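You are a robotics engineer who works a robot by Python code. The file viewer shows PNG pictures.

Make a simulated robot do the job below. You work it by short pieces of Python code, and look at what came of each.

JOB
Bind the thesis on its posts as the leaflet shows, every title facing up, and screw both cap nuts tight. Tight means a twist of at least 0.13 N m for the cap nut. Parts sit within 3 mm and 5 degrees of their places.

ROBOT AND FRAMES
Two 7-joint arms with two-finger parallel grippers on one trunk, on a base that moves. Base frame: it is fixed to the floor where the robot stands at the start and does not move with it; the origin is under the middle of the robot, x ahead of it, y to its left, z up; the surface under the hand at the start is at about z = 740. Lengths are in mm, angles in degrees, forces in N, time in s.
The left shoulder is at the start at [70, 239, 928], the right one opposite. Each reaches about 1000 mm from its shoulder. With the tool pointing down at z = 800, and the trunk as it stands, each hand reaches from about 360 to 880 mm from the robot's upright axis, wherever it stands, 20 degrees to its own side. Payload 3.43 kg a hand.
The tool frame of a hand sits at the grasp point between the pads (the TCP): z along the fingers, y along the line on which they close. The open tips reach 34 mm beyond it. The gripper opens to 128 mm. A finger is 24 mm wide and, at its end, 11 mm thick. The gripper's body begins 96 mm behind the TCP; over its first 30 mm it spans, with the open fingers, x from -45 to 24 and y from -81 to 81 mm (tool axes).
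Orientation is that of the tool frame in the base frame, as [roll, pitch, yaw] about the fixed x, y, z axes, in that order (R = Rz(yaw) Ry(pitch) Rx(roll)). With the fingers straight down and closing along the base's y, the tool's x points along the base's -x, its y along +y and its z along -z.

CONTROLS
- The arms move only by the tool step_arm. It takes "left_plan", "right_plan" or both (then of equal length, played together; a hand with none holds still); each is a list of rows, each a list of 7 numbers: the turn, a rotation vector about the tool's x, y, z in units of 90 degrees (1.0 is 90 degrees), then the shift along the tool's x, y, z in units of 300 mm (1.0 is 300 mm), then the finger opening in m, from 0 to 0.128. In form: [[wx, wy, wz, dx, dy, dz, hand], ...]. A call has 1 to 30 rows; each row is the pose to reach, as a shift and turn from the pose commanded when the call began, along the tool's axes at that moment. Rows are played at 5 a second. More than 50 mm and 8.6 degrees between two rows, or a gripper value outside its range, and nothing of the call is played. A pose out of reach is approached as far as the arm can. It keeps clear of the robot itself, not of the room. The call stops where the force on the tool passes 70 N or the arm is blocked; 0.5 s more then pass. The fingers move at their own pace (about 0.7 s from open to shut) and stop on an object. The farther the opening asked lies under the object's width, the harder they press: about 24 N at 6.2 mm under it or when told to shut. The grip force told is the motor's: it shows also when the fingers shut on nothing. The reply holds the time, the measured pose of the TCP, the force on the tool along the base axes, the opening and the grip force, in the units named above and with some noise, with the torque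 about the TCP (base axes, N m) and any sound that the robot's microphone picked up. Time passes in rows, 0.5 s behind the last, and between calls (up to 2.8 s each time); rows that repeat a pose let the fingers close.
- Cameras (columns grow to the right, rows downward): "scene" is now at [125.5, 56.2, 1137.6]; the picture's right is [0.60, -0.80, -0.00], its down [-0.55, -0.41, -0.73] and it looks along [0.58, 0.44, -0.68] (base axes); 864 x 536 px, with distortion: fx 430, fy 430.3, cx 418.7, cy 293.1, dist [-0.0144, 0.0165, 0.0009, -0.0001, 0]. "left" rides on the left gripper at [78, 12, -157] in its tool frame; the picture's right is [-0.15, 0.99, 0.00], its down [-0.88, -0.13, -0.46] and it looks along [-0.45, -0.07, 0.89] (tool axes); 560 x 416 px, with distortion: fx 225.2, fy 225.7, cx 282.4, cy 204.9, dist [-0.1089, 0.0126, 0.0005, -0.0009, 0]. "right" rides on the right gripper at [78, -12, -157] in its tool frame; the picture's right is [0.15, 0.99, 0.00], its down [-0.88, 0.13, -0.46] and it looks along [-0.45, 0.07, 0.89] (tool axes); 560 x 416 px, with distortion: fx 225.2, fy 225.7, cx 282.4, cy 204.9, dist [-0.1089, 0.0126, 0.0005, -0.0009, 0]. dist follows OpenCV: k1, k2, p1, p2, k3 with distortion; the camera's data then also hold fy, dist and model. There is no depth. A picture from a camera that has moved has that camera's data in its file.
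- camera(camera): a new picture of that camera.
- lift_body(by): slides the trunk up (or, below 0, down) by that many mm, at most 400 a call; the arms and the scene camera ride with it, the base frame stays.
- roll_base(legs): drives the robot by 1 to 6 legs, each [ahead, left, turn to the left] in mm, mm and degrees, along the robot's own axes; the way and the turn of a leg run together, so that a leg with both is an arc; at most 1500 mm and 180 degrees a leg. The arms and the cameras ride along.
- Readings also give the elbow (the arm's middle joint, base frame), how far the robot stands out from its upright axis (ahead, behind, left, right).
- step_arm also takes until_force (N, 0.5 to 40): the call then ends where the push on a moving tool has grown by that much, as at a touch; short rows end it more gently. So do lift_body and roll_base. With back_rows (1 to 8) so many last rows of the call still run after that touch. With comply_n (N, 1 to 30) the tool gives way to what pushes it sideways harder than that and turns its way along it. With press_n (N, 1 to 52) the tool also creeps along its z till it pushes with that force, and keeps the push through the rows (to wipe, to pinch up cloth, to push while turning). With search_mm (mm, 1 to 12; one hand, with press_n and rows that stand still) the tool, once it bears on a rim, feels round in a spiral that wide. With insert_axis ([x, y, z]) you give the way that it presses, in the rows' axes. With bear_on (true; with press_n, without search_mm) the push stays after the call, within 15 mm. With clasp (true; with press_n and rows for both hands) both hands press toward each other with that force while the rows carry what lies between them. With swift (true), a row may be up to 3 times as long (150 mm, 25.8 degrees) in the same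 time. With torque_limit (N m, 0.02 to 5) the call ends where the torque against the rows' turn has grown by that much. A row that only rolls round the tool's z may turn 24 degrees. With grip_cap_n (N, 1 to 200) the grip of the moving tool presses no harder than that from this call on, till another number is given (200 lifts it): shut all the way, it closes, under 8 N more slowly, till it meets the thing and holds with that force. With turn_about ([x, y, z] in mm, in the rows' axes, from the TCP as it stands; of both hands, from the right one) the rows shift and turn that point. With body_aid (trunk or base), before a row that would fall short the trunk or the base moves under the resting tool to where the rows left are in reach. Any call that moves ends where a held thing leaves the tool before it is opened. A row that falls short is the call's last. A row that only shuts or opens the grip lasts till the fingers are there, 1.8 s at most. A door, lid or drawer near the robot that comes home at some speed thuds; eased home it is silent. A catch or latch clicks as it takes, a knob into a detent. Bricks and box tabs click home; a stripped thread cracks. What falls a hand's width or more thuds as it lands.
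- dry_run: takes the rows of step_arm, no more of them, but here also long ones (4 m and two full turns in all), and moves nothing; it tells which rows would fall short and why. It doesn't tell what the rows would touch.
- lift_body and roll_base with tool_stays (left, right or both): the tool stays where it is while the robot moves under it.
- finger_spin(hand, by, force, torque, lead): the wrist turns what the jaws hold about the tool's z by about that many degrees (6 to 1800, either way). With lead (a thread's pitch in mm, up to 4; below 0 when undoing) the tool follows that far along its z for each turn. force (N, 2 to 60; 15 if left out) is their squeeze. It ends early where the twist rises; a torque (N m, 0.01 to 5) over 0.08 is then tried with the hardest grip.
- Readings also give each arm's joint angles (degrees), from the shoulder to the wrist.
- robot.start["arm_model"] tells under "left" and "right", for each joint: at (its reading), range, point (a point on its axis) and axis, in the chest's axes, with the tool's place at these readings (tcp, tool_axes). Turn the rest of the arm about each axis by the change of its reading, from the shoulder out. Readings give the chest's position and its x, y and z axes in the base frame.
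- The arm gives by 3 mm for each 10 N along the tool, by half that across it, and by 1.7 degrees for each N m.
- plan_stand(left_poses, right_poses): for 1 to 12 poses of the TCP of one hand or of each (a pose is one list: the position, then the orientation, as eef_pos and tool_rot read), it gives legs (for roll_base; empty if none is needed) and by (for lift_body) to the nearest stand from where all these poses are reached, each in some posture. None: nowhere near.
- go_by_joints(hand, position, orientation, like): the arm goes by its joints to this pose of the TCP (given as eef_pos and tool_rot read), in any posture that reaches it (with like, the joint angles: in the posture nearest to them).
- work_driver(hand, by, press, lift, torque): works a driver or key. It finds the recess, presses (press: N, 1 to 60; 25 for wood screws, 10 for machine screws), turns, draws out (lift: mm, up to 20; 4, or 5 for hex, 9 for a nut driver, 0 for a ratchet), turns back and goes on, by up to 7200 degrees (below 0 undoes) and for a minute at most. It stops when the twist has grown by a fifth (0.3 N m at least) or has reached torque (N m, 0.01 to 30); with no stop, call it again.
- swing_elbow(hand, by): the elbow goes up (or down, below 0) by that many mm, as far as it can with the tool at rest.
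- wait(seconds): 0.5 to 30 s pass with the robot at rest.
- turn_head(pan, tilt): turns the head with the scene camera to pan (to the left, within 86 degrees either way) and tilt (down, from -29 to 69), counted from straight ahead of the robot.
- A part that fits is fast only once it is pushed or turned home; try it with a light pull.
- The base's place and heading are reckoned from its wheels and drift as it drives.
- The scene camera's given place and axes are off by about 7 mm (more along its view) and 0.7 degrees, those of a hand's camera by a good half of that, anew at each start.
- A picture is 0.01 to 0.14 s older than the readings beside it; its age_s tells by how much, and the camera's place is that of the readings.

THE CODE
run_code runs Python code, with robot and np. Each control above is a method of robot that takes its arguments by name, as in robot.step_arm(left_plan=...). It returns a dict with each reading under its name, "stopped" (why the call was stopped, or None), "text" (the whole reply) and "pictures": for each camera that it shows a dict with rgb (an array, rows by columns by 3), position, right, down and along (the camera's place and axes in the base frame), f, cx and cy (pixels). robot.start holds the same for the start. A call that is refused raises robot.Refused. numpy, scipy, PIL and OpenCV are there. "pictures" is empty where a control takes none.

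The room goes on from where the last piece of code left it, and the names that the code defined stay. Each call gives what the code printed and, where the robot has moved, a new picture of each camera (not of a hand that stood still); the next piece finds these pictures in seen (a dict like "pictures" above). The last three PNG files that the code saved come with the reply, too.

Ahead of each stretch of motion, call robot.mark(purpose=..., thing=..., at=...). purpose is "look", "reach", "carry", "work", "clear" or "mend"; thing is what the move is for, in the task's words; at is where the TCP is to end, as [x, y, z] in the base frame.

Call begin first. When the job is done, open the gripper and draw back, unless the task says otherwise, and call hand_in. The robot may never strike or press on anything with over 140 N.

Request:
begin()

```text
The code runs in /workdir/runs/start0.
clock: 0.0
left_eef_pos: [458.5, 529.8, 1020.6]
left_tool_rot: [179.9, -0.1, -180.0]
left_force: [-0.8, 0.3, -0.1]
left_moment: [-0.01, -0.02, 0.02]
left_opening: 128.0
left_finger_force: 0.1
left_joint angles: [155.6, 65.8, -125.1, 91.6, 115.2, -115.4, 23.5]
left_elbow: [169.9, 618.4, 1102.7]
right_eef_pos: [711.1, 19.3, 1021.2]
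right_tool_rot: [-179.9, -0.1, -180.0]
right_force: [-0.8, -0.1, -0.5]
right_moment: [-0.05, -0.02, 0.0]
right_opening: 128.0
right_finger_force: 0.1
right_joint angles: [116.0, -9.9, -81.0, 22.4, -83.5, 115.0, -144.2]
right_elbow: [442.5, -135.2, 1111.4]
trunk travel left (down, up): [-408.0, 532.0]
robot x, y, heading: [-1.6, 0.5, -0.3]
stands out: [770.0, 299.0, 699.0, 307.0]
chest position: [3.5, 1.8, 928.0]
chest axes: [[1.0, 0.0, -0.0038], [0.0, 1.0, -0.0023], [0.0038, 0.0023, 1.0]]
head pan, tilt: [36.9, 42.8]
at 0 s; pictures: scene, right, left
```

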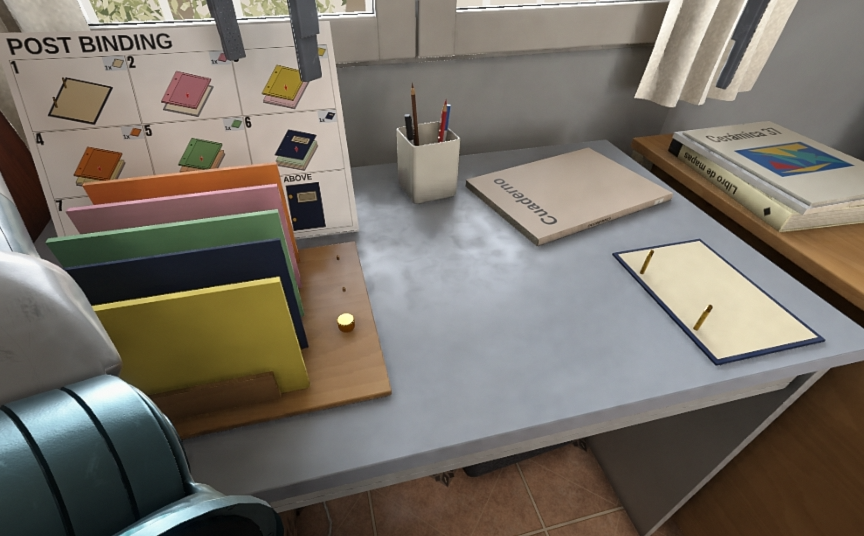

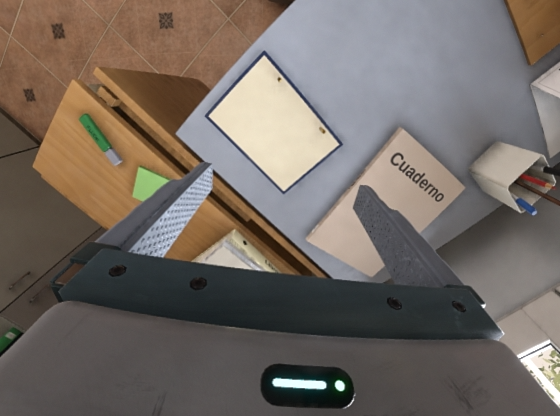

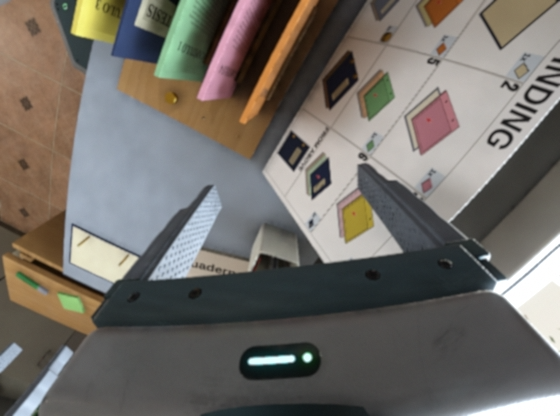

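```python
import cv2, json
from PIL import Image
print(robot.start.keys())
for k,v in robot.start.items():
    if k not in('pictures',): print(k, v if k!='text' else '')
P=robot.start['pictures']
for c,p in P.items():
    print(c,{k:(v if k!='rgb' else v.shape) for k,v in p.items()})
def save(name,img,box=None,s=1):
    if box is not None:
        x0,y0,x1,y1=box; img=img[y0:y1,x0:x1]
    img=cv2.resize(np.ascontiguousarray(img),None,fx=s,fy=s,interpolation=cv2.INTER_CUBIC)
    Image.fromarray(img).save(name)
save('a.png',P['scene']['rgb'],(0,0,400,260),3.5)
save('b.png',P['left']['rgb'],(40,0,560,280),2.8)
save('c.png',P['scene']['rgb'],(30,150,420,450),3.5)
```

```text
dict_keys(['stopped', 'text', 'clock', 'left_eef_pos', 'left_tool_rot', 'left_force', 'left_moment', 'left_opening', 'left_finger_force', 'left_joint angles', 'left_elbow', 'right_eef_pos', 'right_tool_rot', 'right_force', 'right_moment', 'right_opening', 'right_finger_force', 'right_joint angles', 'right_elbow', 'trunk travel left (down, up)', 'robot x, y, heading', 'stands out', 'chest position', 'chest axes', 'head pan, tilt', 'pictures', 'arm_model'])
stopped None
text 
clock 0.0
left_eef_pos [458.5, 529.8, 1020.6]
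left_tool_rot [179.9, -0.1, -180.0]
left_force [-0.8, 0.3, -0.1]
left_moment [-0.01, -0.02, 0.02]
left_opening 128.0
left_finger_force 0.1
left_joint angles [155.6, 65.8, -125.1, 91.6, 115.2, -115.4, 23.5]
left_elbow [169.9, 618.4, 1102.7]
right_eef_pos [711.1, 19.3, 1021.2]
right_tool_rot [-179.9, -0.1, -180.0]
right_force [-0.8, -0.1, -0.5]
right_moment [-0.05, -0.02, 0.0]
right_opening 128.0
right_finger_force 0.1
right_joint angles [116.0, -9.9, -81.0, 22.4, -83.5, 115.0, -144.2]
right_elbow [442.5, -135.2, 1111.4]
trunk travel left (down, up) [-408.0, 532.0]
robot x, y, heading [-1.6, 0.5, -0.3]
stands out [770.0, 299.0, 699.0, 307.0]
chest position [3.5, 1.8, 928.0]
chest axes [[1.0, 0.0, -0.0038], [0.0, 1.0, -0.0023], [0.0038, 0.0023, 1.0]]
head pan, tilt [36.9, 42.8]
arm_model {'left': {'at': [155.56, 65.77, -125.09, 91.61, 115.15, -115.41, 23.53], 'range': [[-66.0, 170.0], [-23.0, 147.0], [-147.0, 147.0], [2.0, 144.0], [-164.0, 164.0], [-115.0, 115.0], [-172.0, 172.0]], 'point': [[66.5, 161.1, 1.0], [66.5, 237.3, 1.2], [88.1, 354.4, 49.5], [165.7, 616.6, 176.9], [260.9, 606.9, 236.2], [449.8, 524.0, 335.4], [450.1, 524.2, 280.4]], 'axis': [[0.0, -1.0, -0.0023], [-0.912, -0.001, 0.4103], [-0.1684, -0.911, -0.3764], [0.5311, 0.2378, -0.8132], [-0.8253, 0.3623, -0.433], [-0.3992, -0.9168, -0.0063], [-0.0066, -0.004, 1.0]], 'slides': [False, False, False, False, False, False, False], 'tcp': [451.3, 524.9, 99.4], 'tool_axes': [[-1.0, 0.0, -0.0066], [0.0, 1.0, 0.004], [0.0066, 0.004, -1.0]]}, 'right': {'at': [115.99, -9.92, -81.01, 22.35, -83.49, 114.96, -144.22], 'range': [[-66.0, 170.0], [-23.0, 147.0], [-147.0, 147.0], [2.0, 144.0], [-164.0, 164.0], [-115.0, 115.0], [-172.0, 172.0]], 'point': [[66.5, -165.5, 0.2], [66.5, -241.6, 0.0], [180.1, -219.6, 56.0], [437.9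, -136.5, 188.8], [534.5, -106.8, 238.3], [702.3, 14.1, 336.4], [702.6, 14.3, 281.4]], 'axis': [[0.0, -1.0, -0.0023], [0.4417, 0.0021, -0.8972], [0.8838, 0.1712, 0.4355], [-0.4121, -0.156, 0.8977], [0.733, 0.5283, 0.4284], [-0.5843, 0.8115, -0.0009], [0.0063, 0.0033, -1.0]], 'slides': [False, False, False, False, False, False, False], 'tcp': [703.7, 14.9, 100.4], 'tool_axes': [[-1.0, 0.0005, -0.0062], [0.0005, 1.0, 0.0033], [0.0063, 0.0033, -1.0]]}}
scene {'position': array([ 125.5,   56.2, 1137.6]), 'right': array([ 6.008e-01, -7.994e-01, -4.000e-04]), 'down': array([-0.5457, -0.4098, -0.7309]), 'along': array([ 0.5841,  0.4394, -0.6825]), 'f': 430.0, 'cx': 418.7, 'cy': 293.1, 'fy': 430.3, 'dist': array([-0.0144,  0.0165,  0.0009, -0.0001,  0.    ]), 'model': 'radial', 'age_s': 0.054, 'rgb': (536, 864, 3)}
right {'position': array([ 633.8,    8.7, 1180.3]), 'right': array([-0.1471,  0.9891, -0.0034]), 'down': array([0.8817, 0.1328, 0.4527]), 'along': array([ 0.4482,  0.0636, -0.8917]), 'f': 225.2, 'cx': 282.4, 'cy': 204.9, 'fy': 225.7, 'dist': array([-0.1089,  0.0126,  0.0005, -0.0009,  0.    ]), 'model': 'radial', 'age_s': 0.037, 'rgb': (416, 560, 3)}
left {'position': array([ 382. ,  541.9, 1178. ]), 'right': array([ 1.461e-01,  9.892e-01, -5.000e-04]), 'down': array([ 0.8812, -0.13  ,  0.4546]), 'along': array([ 0.4496, -0.0669, -0.8907]), 'f': 225.2, 'cx': 282.4, 'cy': 204.9, 'fy': 225.7, 'dist': array([-0.1089,  0.0126,  0.0005, -0.0009,  0.    ]), 'model': 'radial', 'age_s': 0.029, 'rgb': (416, 560, 3)}
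at 0 s; pictures: a.png, b.png, c.png
```

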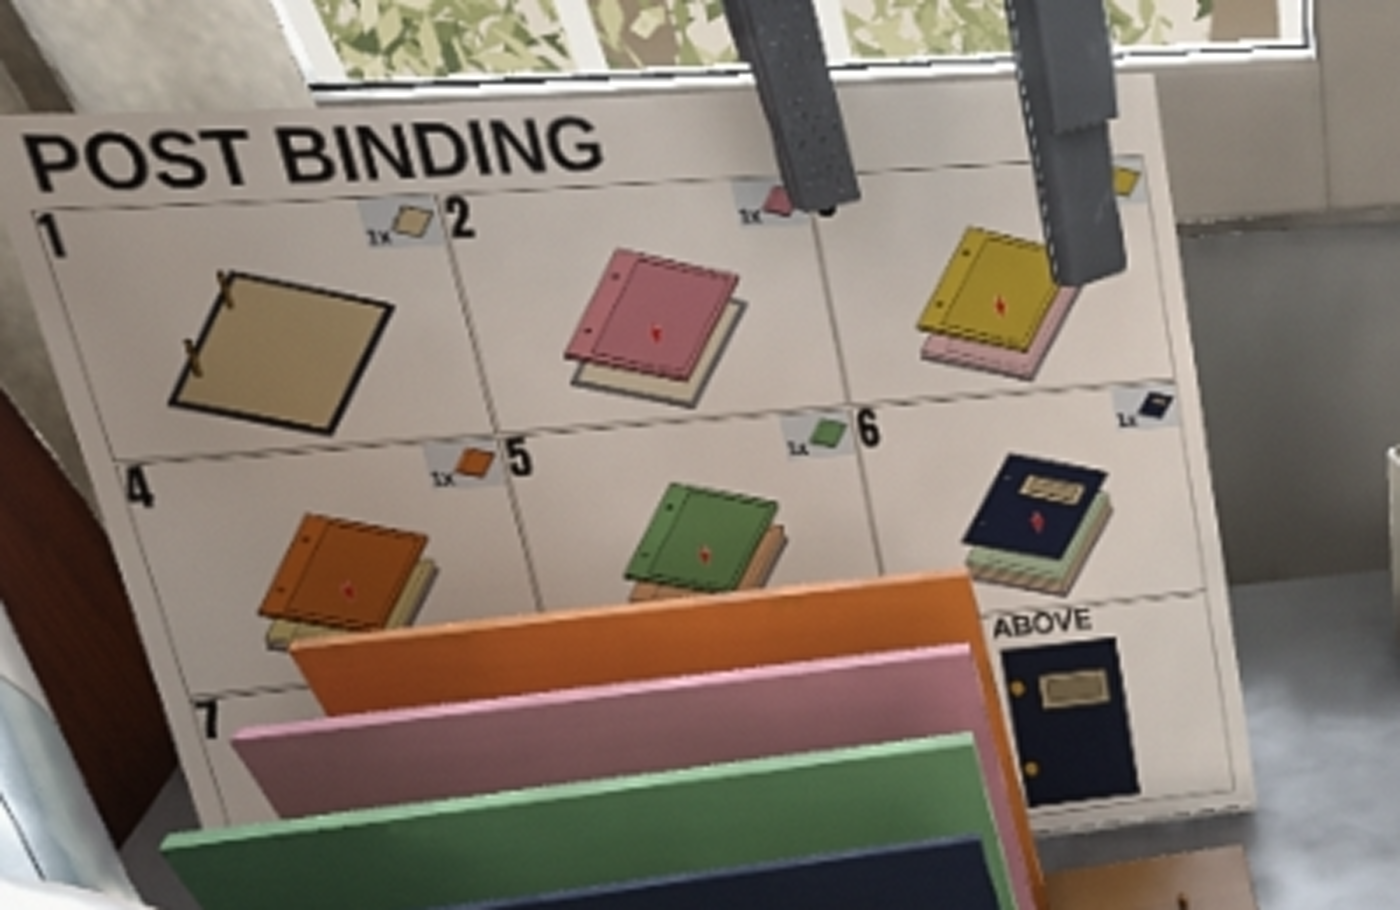

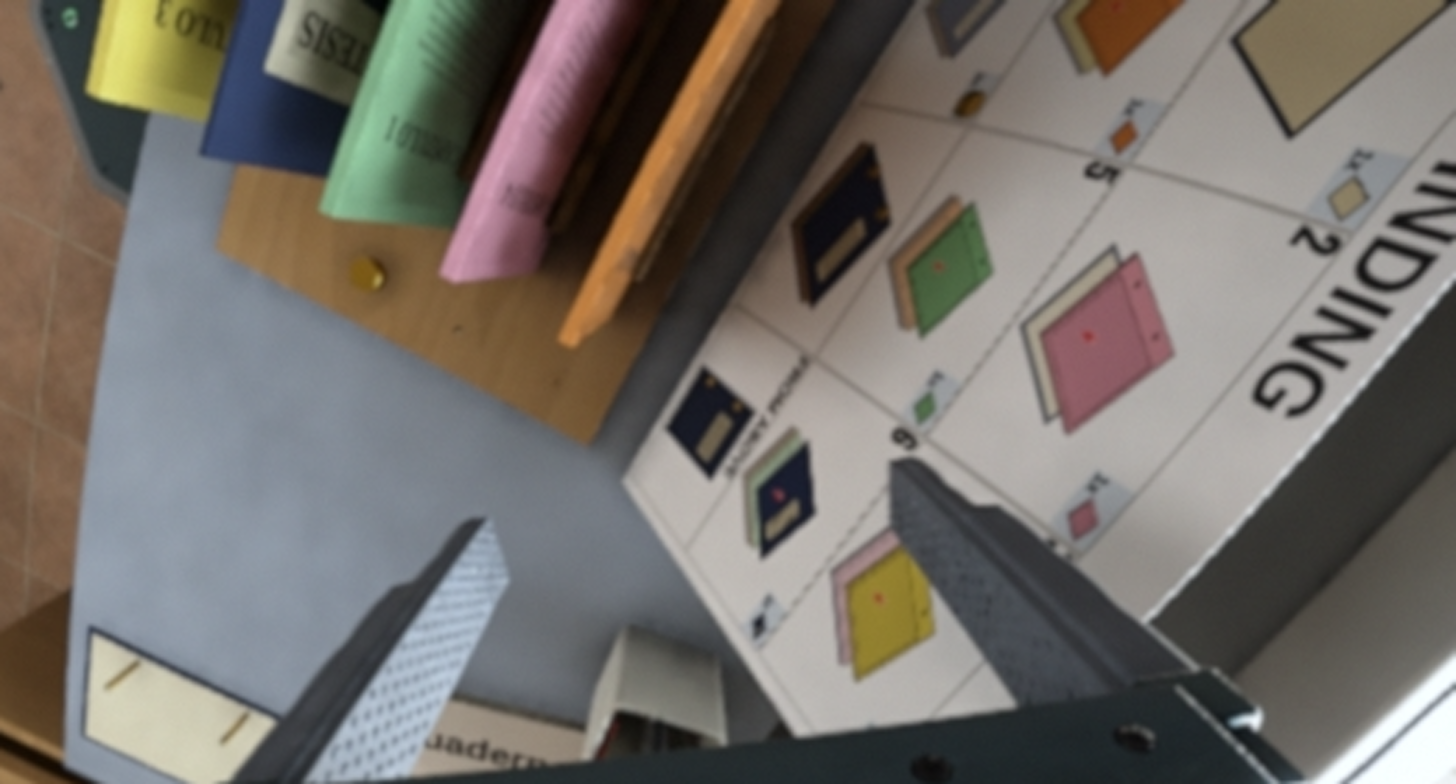

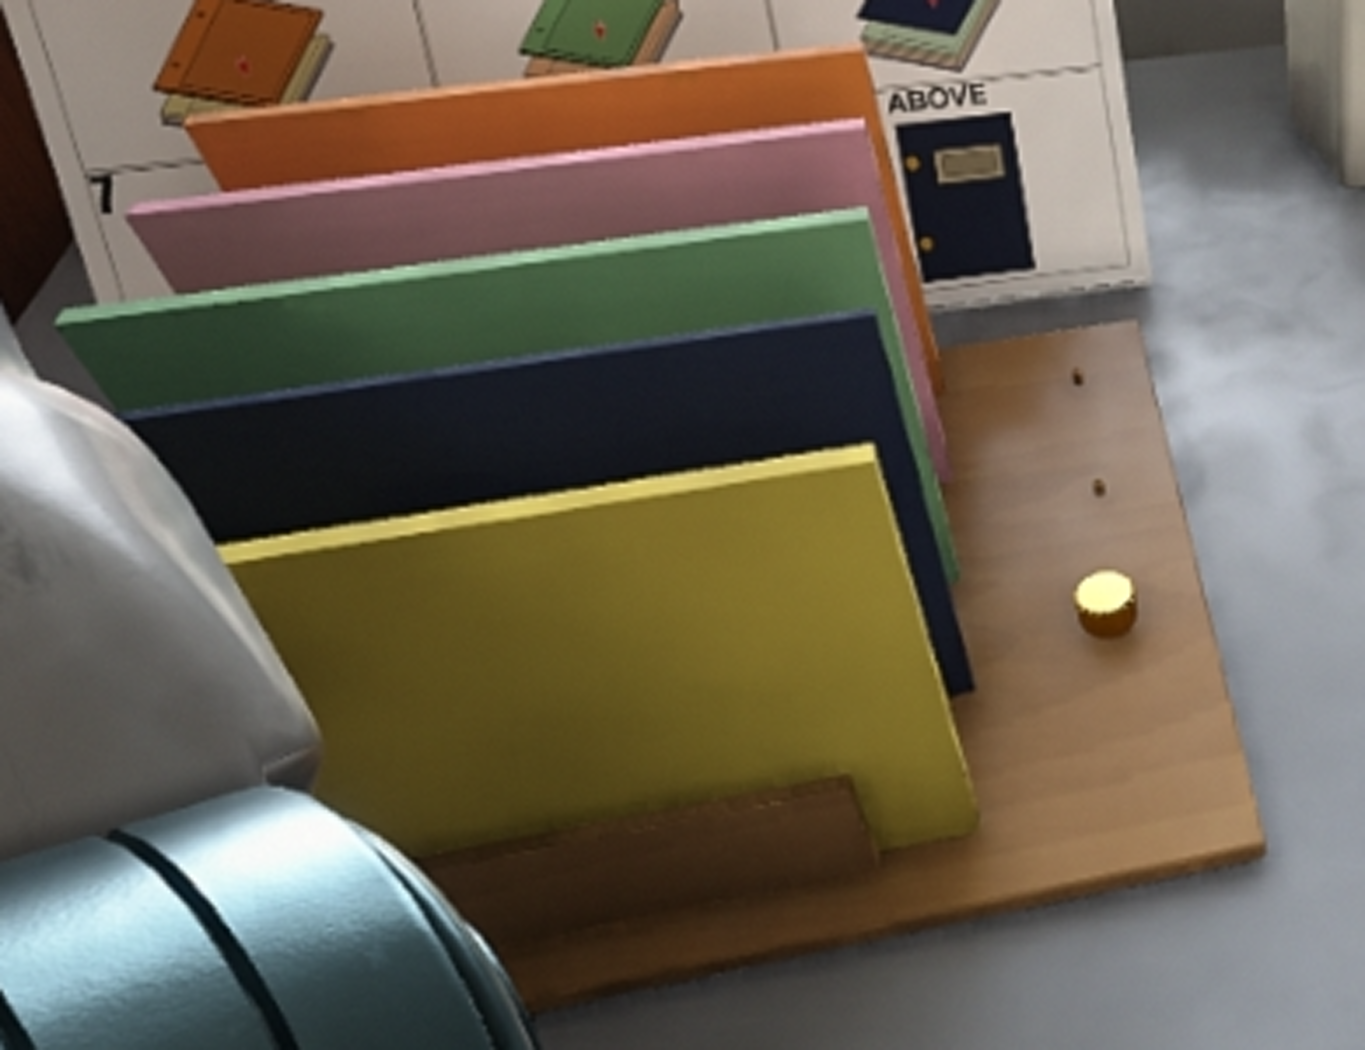

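```python
from scipy.spatial.transform import Rotation as Rot
np.set_printoptions(precision=2,suppress=True,linewidth=150)
def K(p): return np.array([[p['f'],0,p['cx']],[0,p['fy'],p['cy']],[0,0,1.]])
def Rc(p): return np.array([p['right'],p['down'],p['along']],float).T
def ray(p,uv):
    uv=np.array(uv,float).reshape(-1,1,2)
    n=cv2.undistortPointsIter(uv,K(p),np.array(p['dist'],float),None,None,(3,100,1e-9)).reshape(-1,2)
    d=np.c_[n,np.ones(len(n))]@Rc(p).T
    return d/np.linalg.norm(d,axis=1)[:,None]
def onz(p,uv,z):
    d=ray(p,uv); o=np.array(p['position'],float)
    return o+d*((z-o[2])/d[:,2])[:,None]
def proj(p,X):
    X=np.array(X,float).reshape(-1,3)
    c=(X-np.array(p['position']))@Rc(p)
    uv,_=cv2.projectPoints(c,np.zeros(3),np.zeros(3),K(p),np.array(p['dist'],float))
    return uv.reshape(-1,2)
def tri(obs):
    A=np.zeros((3,3));b=np.zeros(3)
    L=[]
    for p,uv in obs:
        d=ray(p,uv)[0];o=np.array(p['position'],float);M=np.eye(3)-np.outer(d,d);A+=M;b+=M@o;L.append((M,o))
    X=np.linalg.solve(A,b)
    return X,[round(float(np.linalg.norm(M@(X-o))),1) for M,o in L]
def zoom(name,p,box,s,grid=10,pts=None):
    x0,y0,x1,y1=box
    img=cv2.resize(np.ascontiguousarray(p['rgb'][y0:y1,x0:x1]),None,fx=s,fy=s,interpolation=cv2.INTER_CUBIC)
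    if grid:
        for x in range((x0//grid+1)*grid,x1,grid):
            X=int((x-x0+.5)*s); cv2.line(img,(X,0),(X,8),(255,0,0),1)
            if x%(2*grid)==0: cv2.putText(img,str(x),(X-12,20),0,0.4,(255,0,0),1)
        for y in range((y0//grid+1)*grid,y1,grid):
            Y=int((y-y0+.5)*s); cv2.line(img,(0,Y),(8,Y),(255,0,0),1)
            if y%(2*grid)==0: cv2.putText(img,str(y),(10,Y+4),0,0.4,(255,0,0),1)
    if pts is not None:
        for u,v in pts:
            cv2.drawMarker(img,(int(round((u-x0+.5)*s-.5)),int(round((v-y0+.5)*s-.5))),(255,0,255),cv2.MARKER_CROSS,12,1)
    Image.fromarray(img).save(name)
def ortho(p,z,x0,x1,y0,y1,res=1.0):
    # picture: up = +x, left = +y
    xs=np.arange(x1,x0,-res); ys=np.arange(y1,y0,-res)
    X,Y=np.meshgrid(xs,ys,indexing='ij')
    pts=np.c_[X.ravel(),Y.ravel(),np.full(X.size,z)]
    c=(pts-np.array(p['position']))@Rc(p)
    uv=proj(p,pts); uv[(c[:,2]<=1)|(np.hypot(c[:,0],c[:,1])>2.2*c[:,2])]=-10
    m=uv.reshape(X.shape+(2,)).astype(np.float32)
    return cv2.remap(p['rgb'],m[...,0],m[...,1],cv2.INTER_CUBIC)
S0,R0,L0=P['scene'],P['right'],P['left']
zoom('a.png',S0,(590,220,850,380),5)
zoom('b.png',R0,(190,35,360,205),7)
Image.fromarray(ortho(S0,740,-100,1000,-400,900)).save('c.png')
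```

```text
at 0 s; pictures: a.png, b.png, c.png
```

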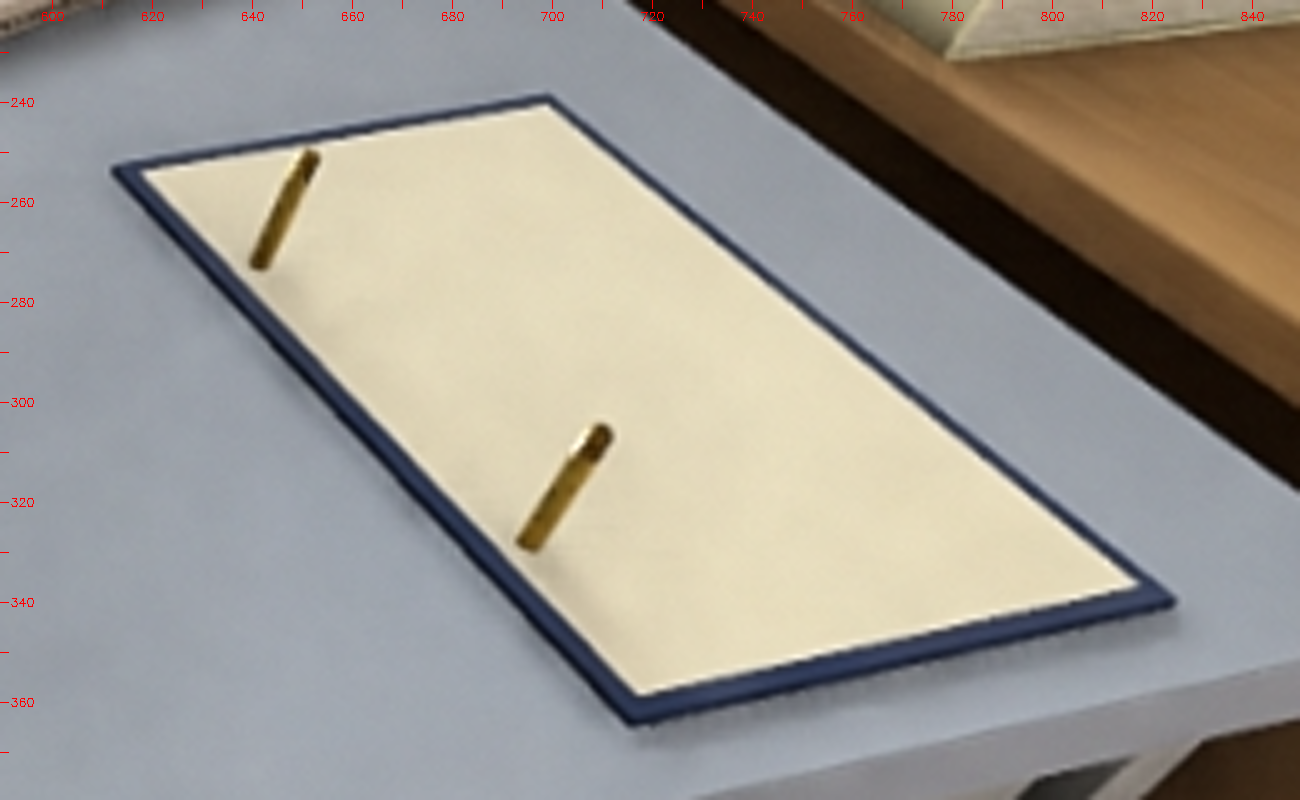

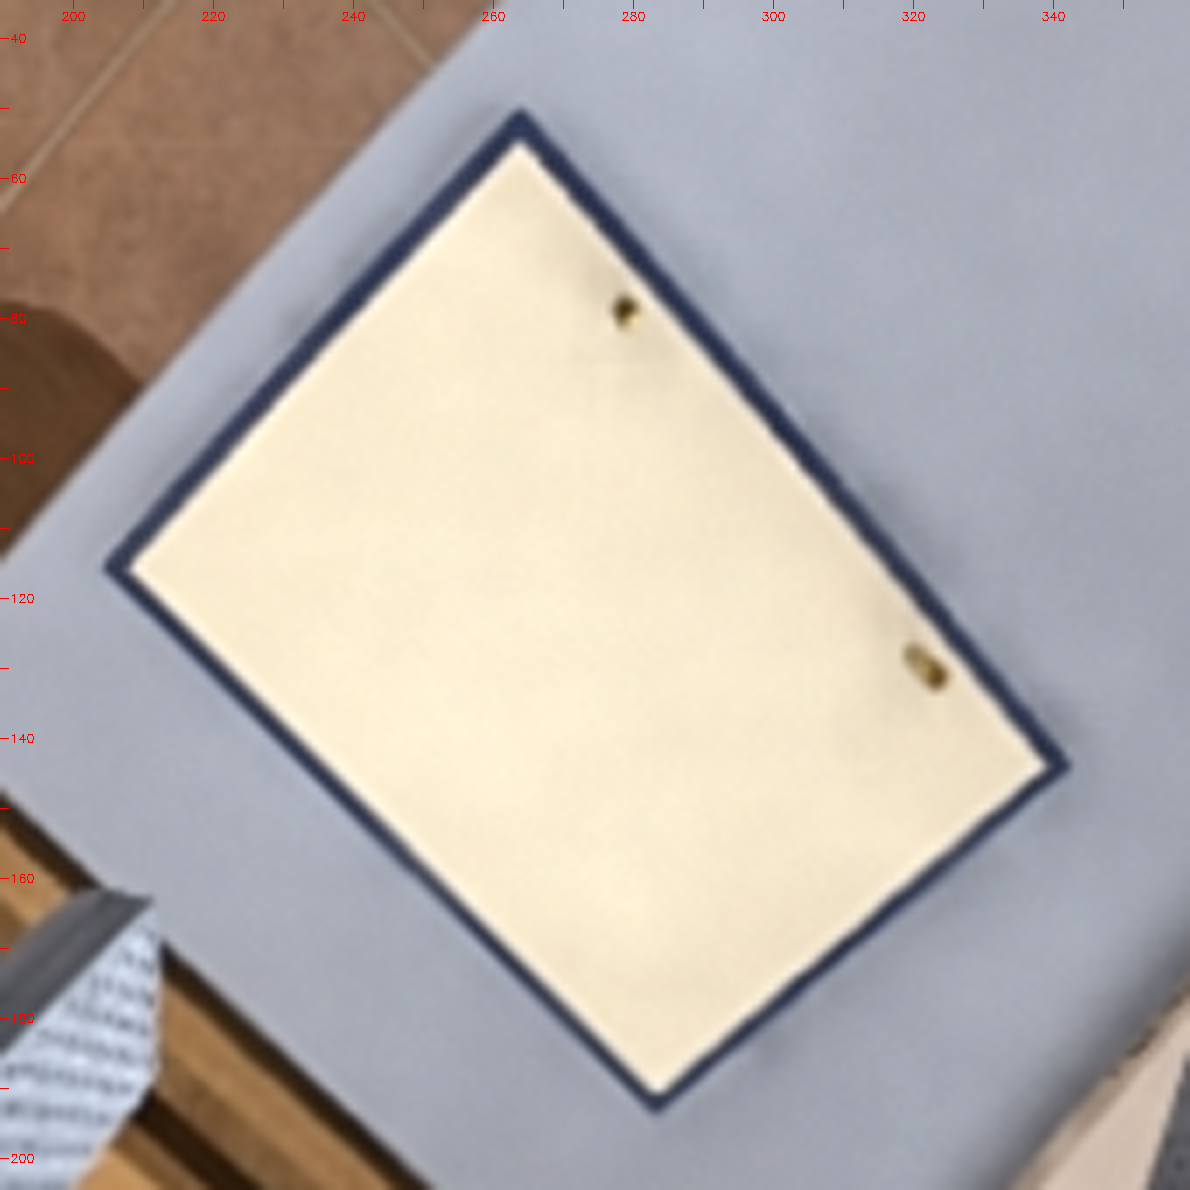

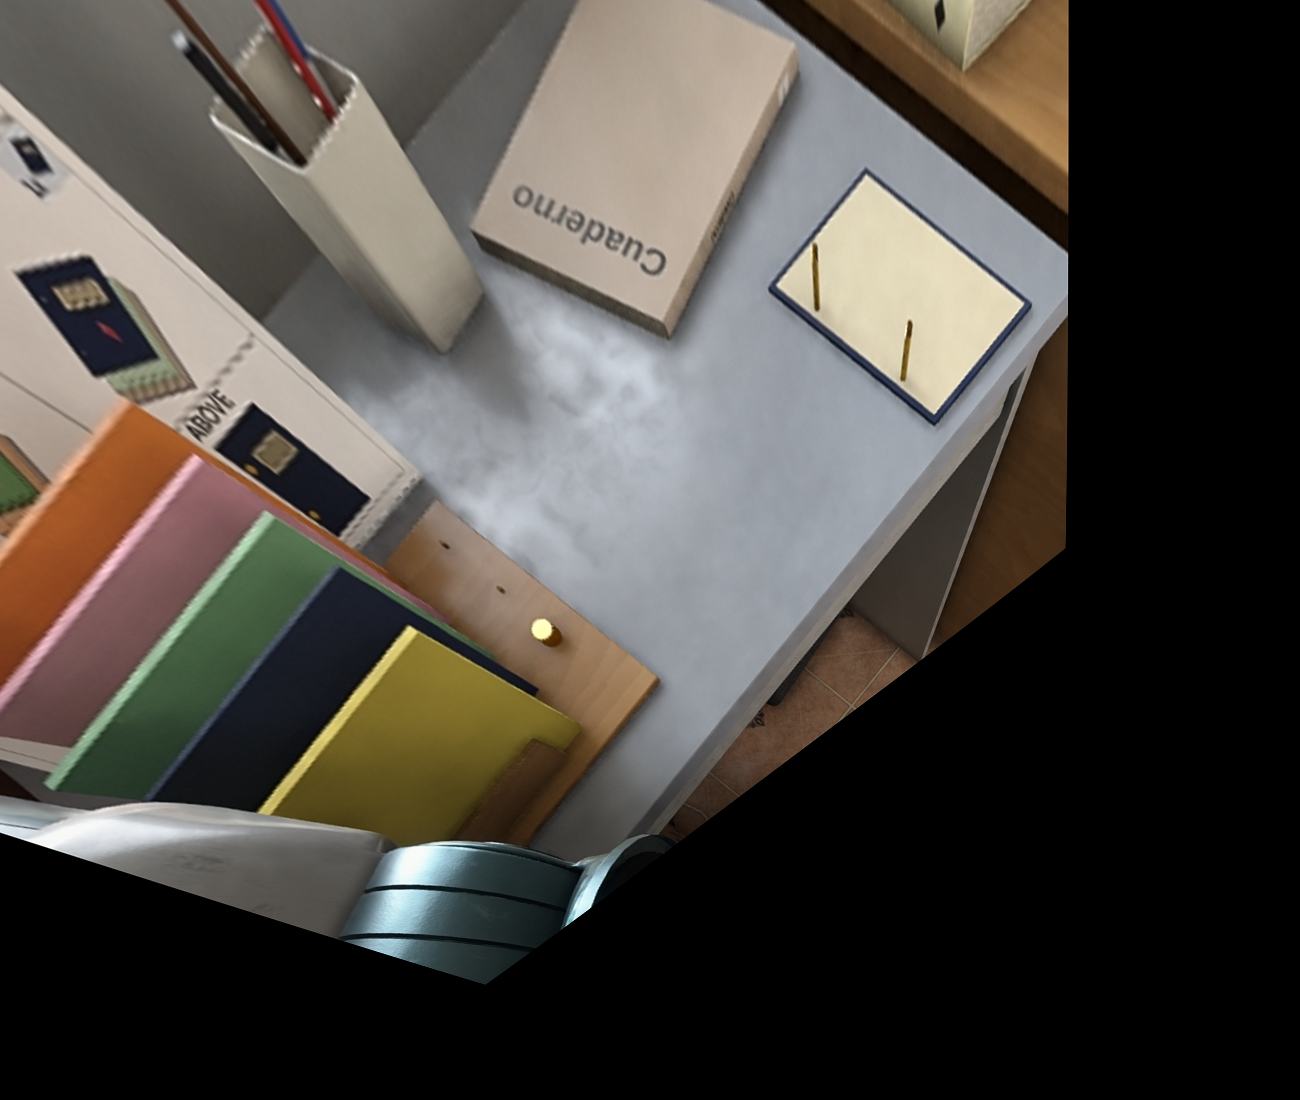

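```python
zoom('a.png',R0,(0,0,560,416),2.6,grid=20)
zoom('b.png',L0,(0,0,560,416),2.6,grid=20)
zoom('c.png',S0,(340,40,864,330),2.8,grid=20)
```

```text
at 0 s; pictures: a.png, b.png, c.png
```

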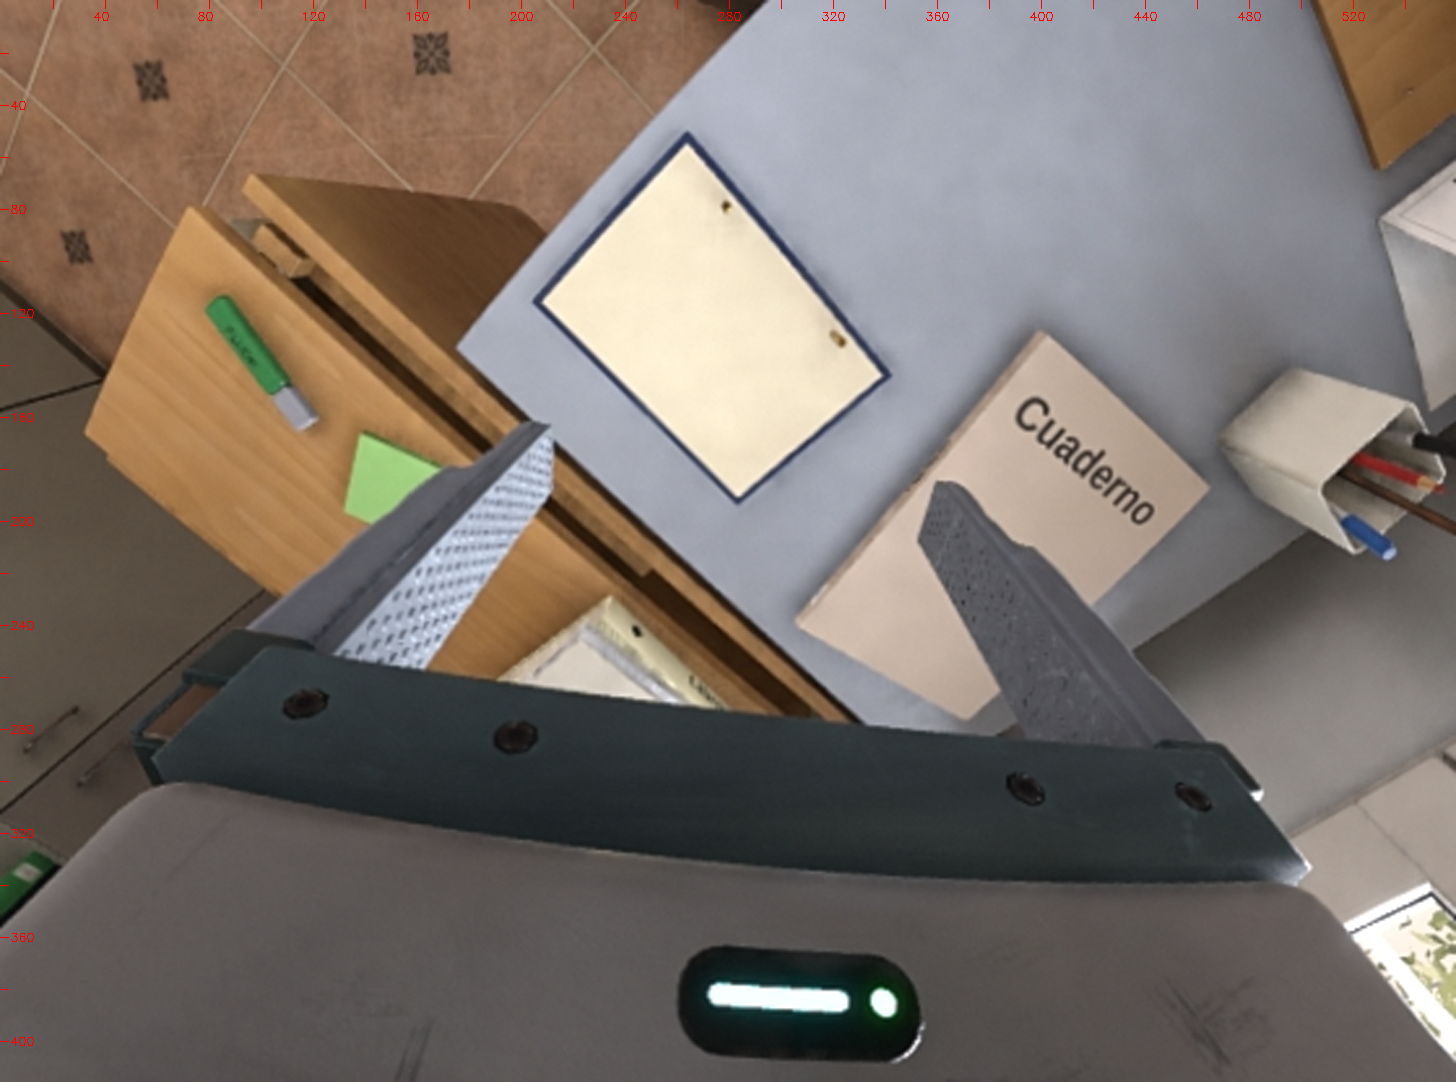

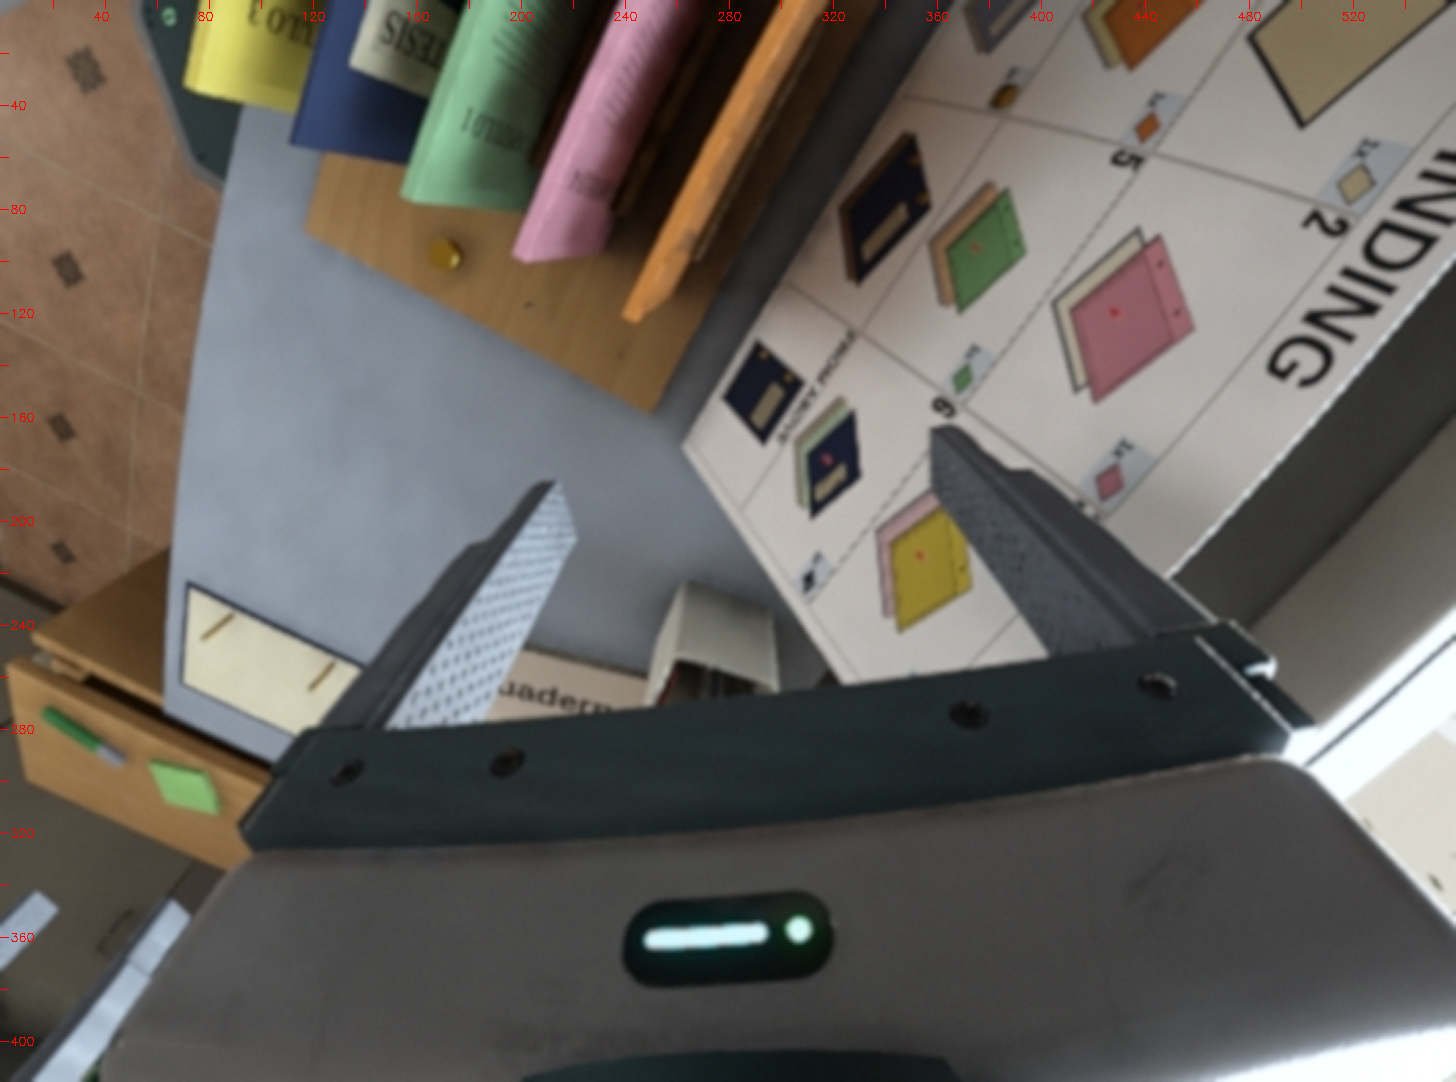

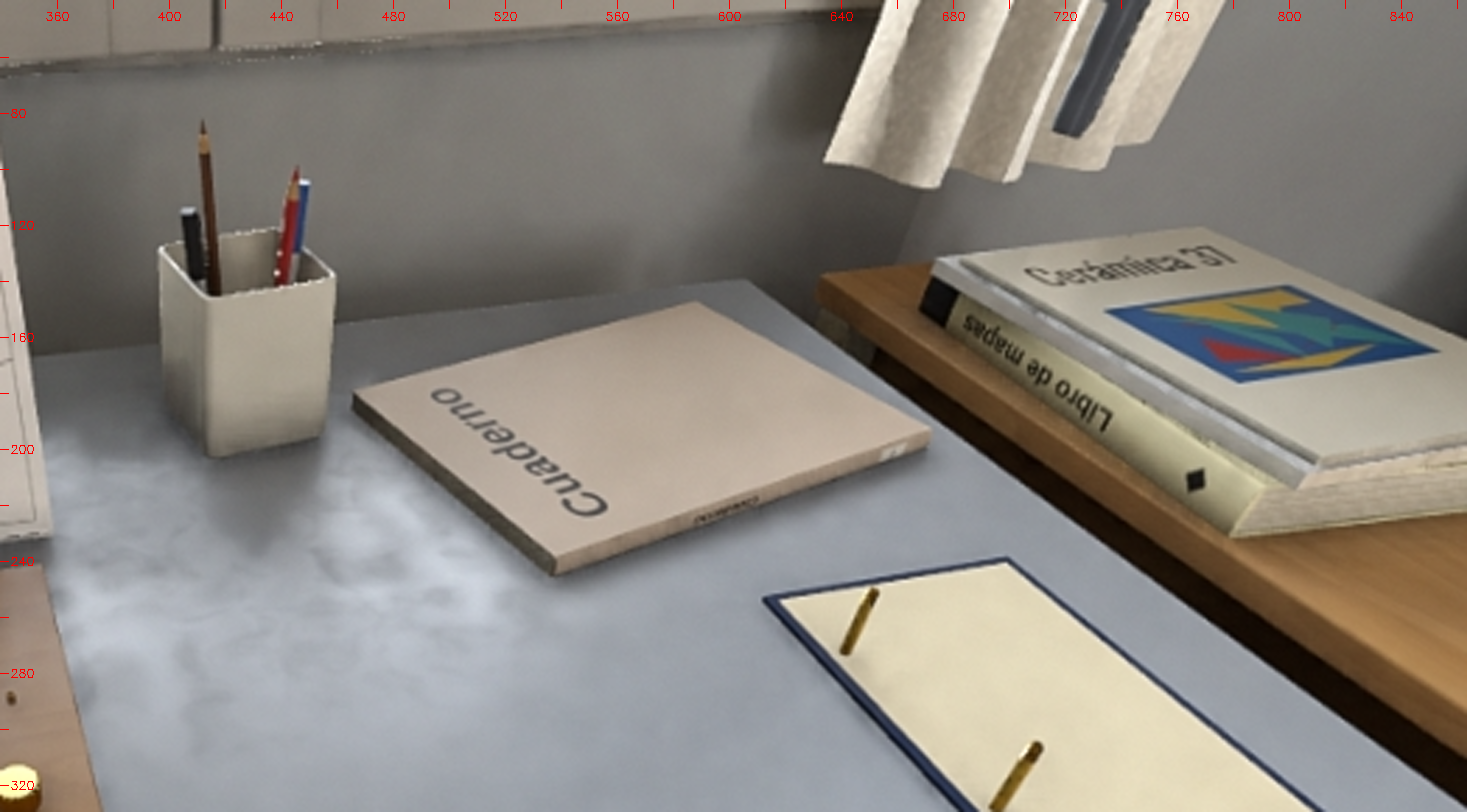

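```python
def zp(box,s,X,Y): return (box[0]+(X+.5)/s-.5, box[1]+(Y+.5)/s-.5)
bS=(590,220,850,380); bR=(190,35,360,205)
cs=[zp(bS,5,*q) for q in [(141,171),(547,105),(1141,583),(638,695)]]
cr=[zp(bR,7,*q) for q in [(1048,766),(656,1095),(128,569),(520,145)]]
for a,b in zip(cs,cr): print('cream corner',tri([(S0,a),(R0,b)]))
print('tip far',tri([(S0,zp(bS,5,312,154)),(R0,zp(bR,7,937,678))]))
print('tip near',tri([(S0,zp(bS,5,603,430)),(R0,zp(bR,7,626,312))]))
print('foot far',tri([(S0,zp(bS,5,259,264)),(R0,zp(bR,7,916,656))]))
print('foot near',tri([(S0,zp(bS,5,527,544)),(R0,zp(bR,7,626,312))]))
# rack tops (right ends)
b1=(30,150,420,450); b2=(40,0,560,280)
for n,a,b in [('yellow',(874,452),(92,94)),('blue',(876,315),(203,153)),('green',(867,214),(326,213)),('pink',(864,125),(447,279)),('orange',(865,49),(567,345))]:
    print(n,tri([(S0,zp(b1,3.5,*a)),(L0,zp(b2,2.8,*b))]))
print('nut top',tri([(S0,zp(b1,3.5,1105,592)),(L0,zp(b2,2.8,364,272))]))
print('board c1',tri([(S0,zp(b1,3.5,1265,842)),(L0,zp(b2,2.8,217,247))]))
print('board c2',tri([(S0,zp(b1,3.5,1136,320)),(L0,zp(b2,2.8,590,444)),(R0,zp((0,0),2.6,1380,168))]))
print('pin2',tri([(S0,zp(b1,3.5,1099,488)),(L0,zp(b2,2.8,457,329))]))
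# cabinet
for n,a,b in [('cab top FL',(192,205),(8,663)),('cab top FR',(85,432),(25,778)),('cab door/side top',(250,175),(33,632)),('desk corner',(457,347),(163,712))]:
    print(n,tri([(R0,zp((0,0),2.6,*a)),(L0,zp((0,0),2.6,*b))]))
print('book corner',tri([(R0,zp((0,0),2.6,610,596)),(S0,zp((340,40),2.8,1231,536))]))
```

```text
cream corner (array([705.26, 125.79, 747.56]), [2.5, 2.5])
cream corner (array([820.6 ,  35.49, 743.07]), [1.4, 1.4])
cream corner (array([ 690.45, -122.99,  745.31]), [0.8, 0.8])
cream corner (array([578.  , -32.31, 746.79]), [0.1, 0.1])
tip far (array([682.47,  83.81, 786.28]), [1.6, 1.6])
tip near (array([613.57,  -1.38, 786.06]), [0.4, 0.4])
foot far (array([682.57,  84.48, 747.22]), [1.7, 1.7])
foot near (array([611.69,  -1.58, 747.96]), [0.3, 0.3])
yellow (array([271.53, 315.26, 899.11]), [1.8, 1.8])
blue (array([306.68, 357.21, 900.65]), [2.5, 2.5])
green (array([339.95, 401.32, 898.57]), [2.0, 2.0])
pink (array([374.47, 444.47, 897.98]), [1.8, 1.8])
orange (array([409.74, 488.01, 896.91]), [2.3, 2.3])
nut top (array([356.73, 344.49, 759.27]), [2.8, 2.8])
board c1 (array([318.88, 241.87, 744.64]), [2.6, 2.6])
board c2 (array([487.9 , 459.09, 751.07]), [6.3, 4.2, 4.8])
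pin2 (array([401.08, 391.2 , 750.09]), [2.2, 2.2])
cab top FL (array([ 650.09, -401.47,  730.06]), [4.9, 4.9])
cab top FR (array([ 849.64, -569.94,  726.02]), [3.3, 3.3])
cab door/side top (array([ 626.31, -370.31,  702.66]), [4.9, 4.9])
desk corner (array([ 735.13, -189.18,  736.52]), [3.6, 3.6])
book corner (array([935.39, -62.9 , 737.68]), [0.9, 0.9])
at 0 s; pictures: none, as the robot has not moved
```

```python
ang=np.radians(51.2)
V=np.array([np.cos(ang),np.sin(ang),0]); U=np.array([np.sin(ang),-np.cos(ang),0]); Z=np.array([0,0,1.])
D=np.c_[U,V,Z]
def d2b(p): return np.array(p,float)@D.T
def b2d(p): return np.array(p,float)@D
for n,p in dict(tipfar=[682.47,83.81,786.28],tipnear=[613.57,-1.38,786.06],c0=[705.26,125.79,747.56],c1=[820.6,35.49,743],c2=[690.45,-122.99,745],c3=[578,-32.3,746],yel=[271.53,315.26,899.11],blue=[306.68,357.21,900.65],green=[339.95,401.32,898.57],pink=[374.47,444.47,897.98],orange=[409.74,488.01,896.91],nut=[356.73,344.49,759.27],cab=[626,-370,702],cabtop=[650,-401,730],deskc=[735,-189,736],Lsh=[70,239,928],Rsh=[70,-239,928],Ltcp=[458.5,529.8,1020.6],Rtcp=[711,19,1021]).items(): print(n,b2d(p))
print('left ends',[b2d(onz(S0,zp(b1,3.5,*q),898.5))[0] for q in [(57,316),(129,209),(186,120)]])
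print('leaflet bottom right',b2d(tri([(S0,(358,231)),(L0,zp((0,0),2.6,683,447))])[0]), 'leaflet top right', b2d(onz(S0,(330,21),1020)))
print('desk left edge',b2d(onz(S0,[(52,221),(34,243)],740)))
print('desk back edge',b2d(onz(S0,[(360,165),(600,141)],740)))
AM=robot.start['arm_model']
def fk(arm,q,chest=None,axes=None):
    m=AM[arm]; R=np.eye(3); t=np.zeros(3); pts=[]; ax=[]
    for i in range(7):
        p=np.array(m['point'][i]); a=np.array(m['axis'][i]); a=a/np.linalg.norm(a)
        pts.append(R@p+t); ax.append(R@a)
        Ri=Rot.from_rotvec(a*np.radians(q[i]-m['at'][i])).as_matrix()
        t=R@(p-Ri@p)+t; R=R@Ri
    tcp=R@np.array(m['tcp'])+t; Rt=R@np.array(m['tool_axes']).T
    c=np.array(robot.start['chest position'] if chest is None else chest); A=np.array(robot.start['chest axes'] if axes is None else axes).T
    return c+A@tcp, A@Rt, c+np.array(pts)@A.T, np.array(ax)@A.T
for a in('left','right'):
    o=fk(a,robot.start[a+'_joint angles']); print(o[0],o[1],o[2],sep='\n')
import inspect
print([m for m in dir(robot) if not m.startswith('_')])
```

```text
tipfar [479.36 492.95 786.28]
tipnear [479.04 383.39 786.06]
c0 [470.82 539.95 747.56]
c1 [617.29 541.85 743.  ]
c2 [615.16 336.79 745.  ]
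c3 [470.7 337.  746. ]
yel [ 14.07 415.84 899.11]
blue [ 15.18 470.55 900.65]
green [ 13.47 525.78 898.57]
pink [ 13.33 581.04 897.98]
orange [ 13.54 637.07 896.91]
nut [ 62.15 492.   759.27]
cab [719.71 103.9  702.  ]
cabtop [757.84  94.78 730.  ]
deskc [691.24 313.26 736.  ]
Lsh [-95.2  230.12 928.  ]
Rsh [ 204.31 -142.4   928.  ]
Ltcp [  25.35  700.19 1020.6 ]
Rtcp [ 542.2   460.32 1021.  ]
left ends [array([-196.39,  528.78,  898.5 ]), array([-195.74,  583.72,  898.5 ]), array([-195.9 ,  638.45,  898.5 ])]
leaflet bottom right [107.87 701.33 738.94] leaflet top right [[ 109.12  758.93 1020.  ]]
desk left edge [[-377.98  855.35  740.  ]
 [-382.72  793.53  740.  ]]
desk back edge [[146.17 926.8  740.  ]
 [673.12 910.61 740.  ]]
[ 455.02  526.93 1024.58]
[[-1.  0.  0.]
 [ 0.  1.  0.]
 [-0.  0. -1.]]
[[  70.    162.9   928.38]
 [  70.    239.1   928.4 ]
 [  91.73  356.34  976.31]
 [ 169.67  618.91 1102.74]
 [ 265.07  609.42 1161.76]
 [ 454.32  526.88 1260.58]
 [ 454.44  526.88 1205.58]]
[ 707.41   16.8  1025.84]
[[-1.  0.  0.]
 [ 0.  1.  0.]
 [-0.  0. -1.]]
[[  70.   -163.7   928.33]
 [  70.   -239.8   928.3 ]
 [ 183.81 -217.72  983.84]
 [ 442.12 -134.41 1115.54]
 [ 538.87 -104.54 1164.63]
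 [ 706.95   16.68 1261.85]
 [ 707.03   16.72 1206.85]]
['Refused', 'start']
at 0 s; pictures: none, as the robot has not moved
```

```python
from scipy.optimize import least_squares
_M={a:dict(p=np.array(AM[a]['point']),a=np.array(AM[a]['axis'])/np.linalg.norm(AM[a]['axis'],axis=1)[:,None],at=np.array(AM[a]['at']),rg=np.array(AM[a]['range']),tcp=np.array(AM[a]['tcp']),T=np.array(AM[a]['tool_axes']).T) for a in AM}
def rod(a,th):
    Kx=np.array([[0,-a[2],a[1]],[a[2],0,-a[0]],[-a[1],a[0],0]]); return np.eye(3)+np.sin(th)*Kx+(1-np.cos(th))*Kx@Kx
CH0=(np.array(robot.start['chest position']),np.array(robot.start['chest axes']).T)
def fk(arm,q,ch=CH0):
    m=_M[arm]; R=ch[1].copy(); t=ch[0].copy(); pts=[]; ax=[]
    for i in range(7):
        p=m['p'][i]; a=m['a'][i]; pts.append(R@p+t); ax.append(R@a)
        Ri=rod(a,np.radians(q[i]-m['at'][i])); t=R@(p-Ri@p)+t; R=R@Ri
    return R@m['tcp']+t, R@m['T'], np.array(pts), np.array(ax)
def ik(arm,p,R,q0,ch=CH0,it=80):
    q=np.array(q0,float); rg=_M[arm]['rg']
    for k in range(it):
        t,Rt,pts,ax=fk(arm,q,ch)
        e=np.r_[(p-t)/300,Rot.from_matrix(R@Rt.T).as_rotvec()]
        if np.linalg.norm(e)<1e-3: return q,True
        J=np.r_[np.cross(ax,t-pts).T/300,ax.T]
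        dq=J.T@np.linalg.solve(J@J.T+1e-3*np.eye(6),e)
        blk=((q<=rg[:,0])&(dq<0))|((q>=rg[:,1])&(dq>0))
        if blk.any():
            J[:,blk]=0; dq=J.T@np.linalg.solve(J@J.T+1e-3*np.eye(6),e)
        dq=np.degrees(dq); dq*=min(1,25/max(1e-9,abs(dq).max()))
        q=np.clip(q+dq,rg[:,0],rg[:,1])
    return q,False
rng=np.random.default_rng(0)
def sols(arm,p,R,ch=CH0,n=40):
    rg=_M[arm]['rg']; out=[]
    for i in range(n):
        q,ok=ik(arm,p,R,rng.uniform(rg[:,0],rg[:,1]),ch)
        if ok: out.append(q)
    return out
def margin(arm,q): rg=_M[arm]['rg']; return min((q-rg[:,0]).min(),(rg[:,1]-q).min())
def toolR(s,n,h,al,sg):
    al=np.radians(al); z=np.cos(al)*s+np.sin(al)*h; y=sg*n; return np.c_[np.cross(y,z),y,z]
for sg in(-1,1):
  for nm,p,R in [('pick pink',d2b([-196,582,868]),toolR(-Z,V,U,90,sg)),('place',d2b([585,333,770]),toolR(-U,Z,V,90,sg))]:
    print(sg,nm)
    ss=sols('left',p,R); ss.sort(key=lambda q:-margin('left',q))
    for q in ss[:8]: print('  ',q.round(0),round(margin('left',q)),b2d(fk('left',q)[2][3]).round(0))
```

```text
-1 pick pink
   [-31.  35.  91. 111. -42.  92. -44.] 23 [-397.  333.  641.]
   [-24.  35.  92. 111. 135. -96. 141.] 19 [-371.  356.  624.]
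   [-22.  35.  93. 111. -45.  98. -38.] 17 [-365.  361.  621.]
   [-14.  35.  94. 111. -48. 104. -32.] 11 [-329.  393.  607.]
   [-55.  35.  86. 111. -28.  77. -64.] 11 [-477.  273.  737.]
   [-57.  35.  86. 111. 153. -77. 114.] 9 [-482.  271.  745.]
   [ -8.  36.  95. 111. -50. 109. -27.] 6 [-304.  416.  602.]
   [  67.  138. -102.  111. -161.  -72.   57.] 3 [-504.  300. 1040.]
-1 place
1 pick pink
   [ 12. 131. -99. 111.  46.  99.  17.] 16 [-356.  465. 1176.]
   [ -16.   35.   94.  111.  132. -102.  -33.] 13 [-339.  385.  610.]
   [  44.  135. -102.  111.   33.   81.   38.] 12 [-456.  360. 1122.]
   [  45.  135. -102.  111. -147.  -81. -142.] 12 [-457.  359. 1121.]
   [  13.  131.  -99.  111. -134.  -98. -163.] 9 [-360.  461. 1176.]
   [  75.  139. -101.  111.   13.   70.   64.] 8 [-515.  283. 1003.]
   [  84.  141. -100.  111.    5.   69.   74.] 6 [-522.  268.  956.]
   [-61.  35.  85. 111. -24.  75. 110.] 5 [-491.  265.  764.]
1 place
at 0 s; pictures: none, as the robot has not moved
```

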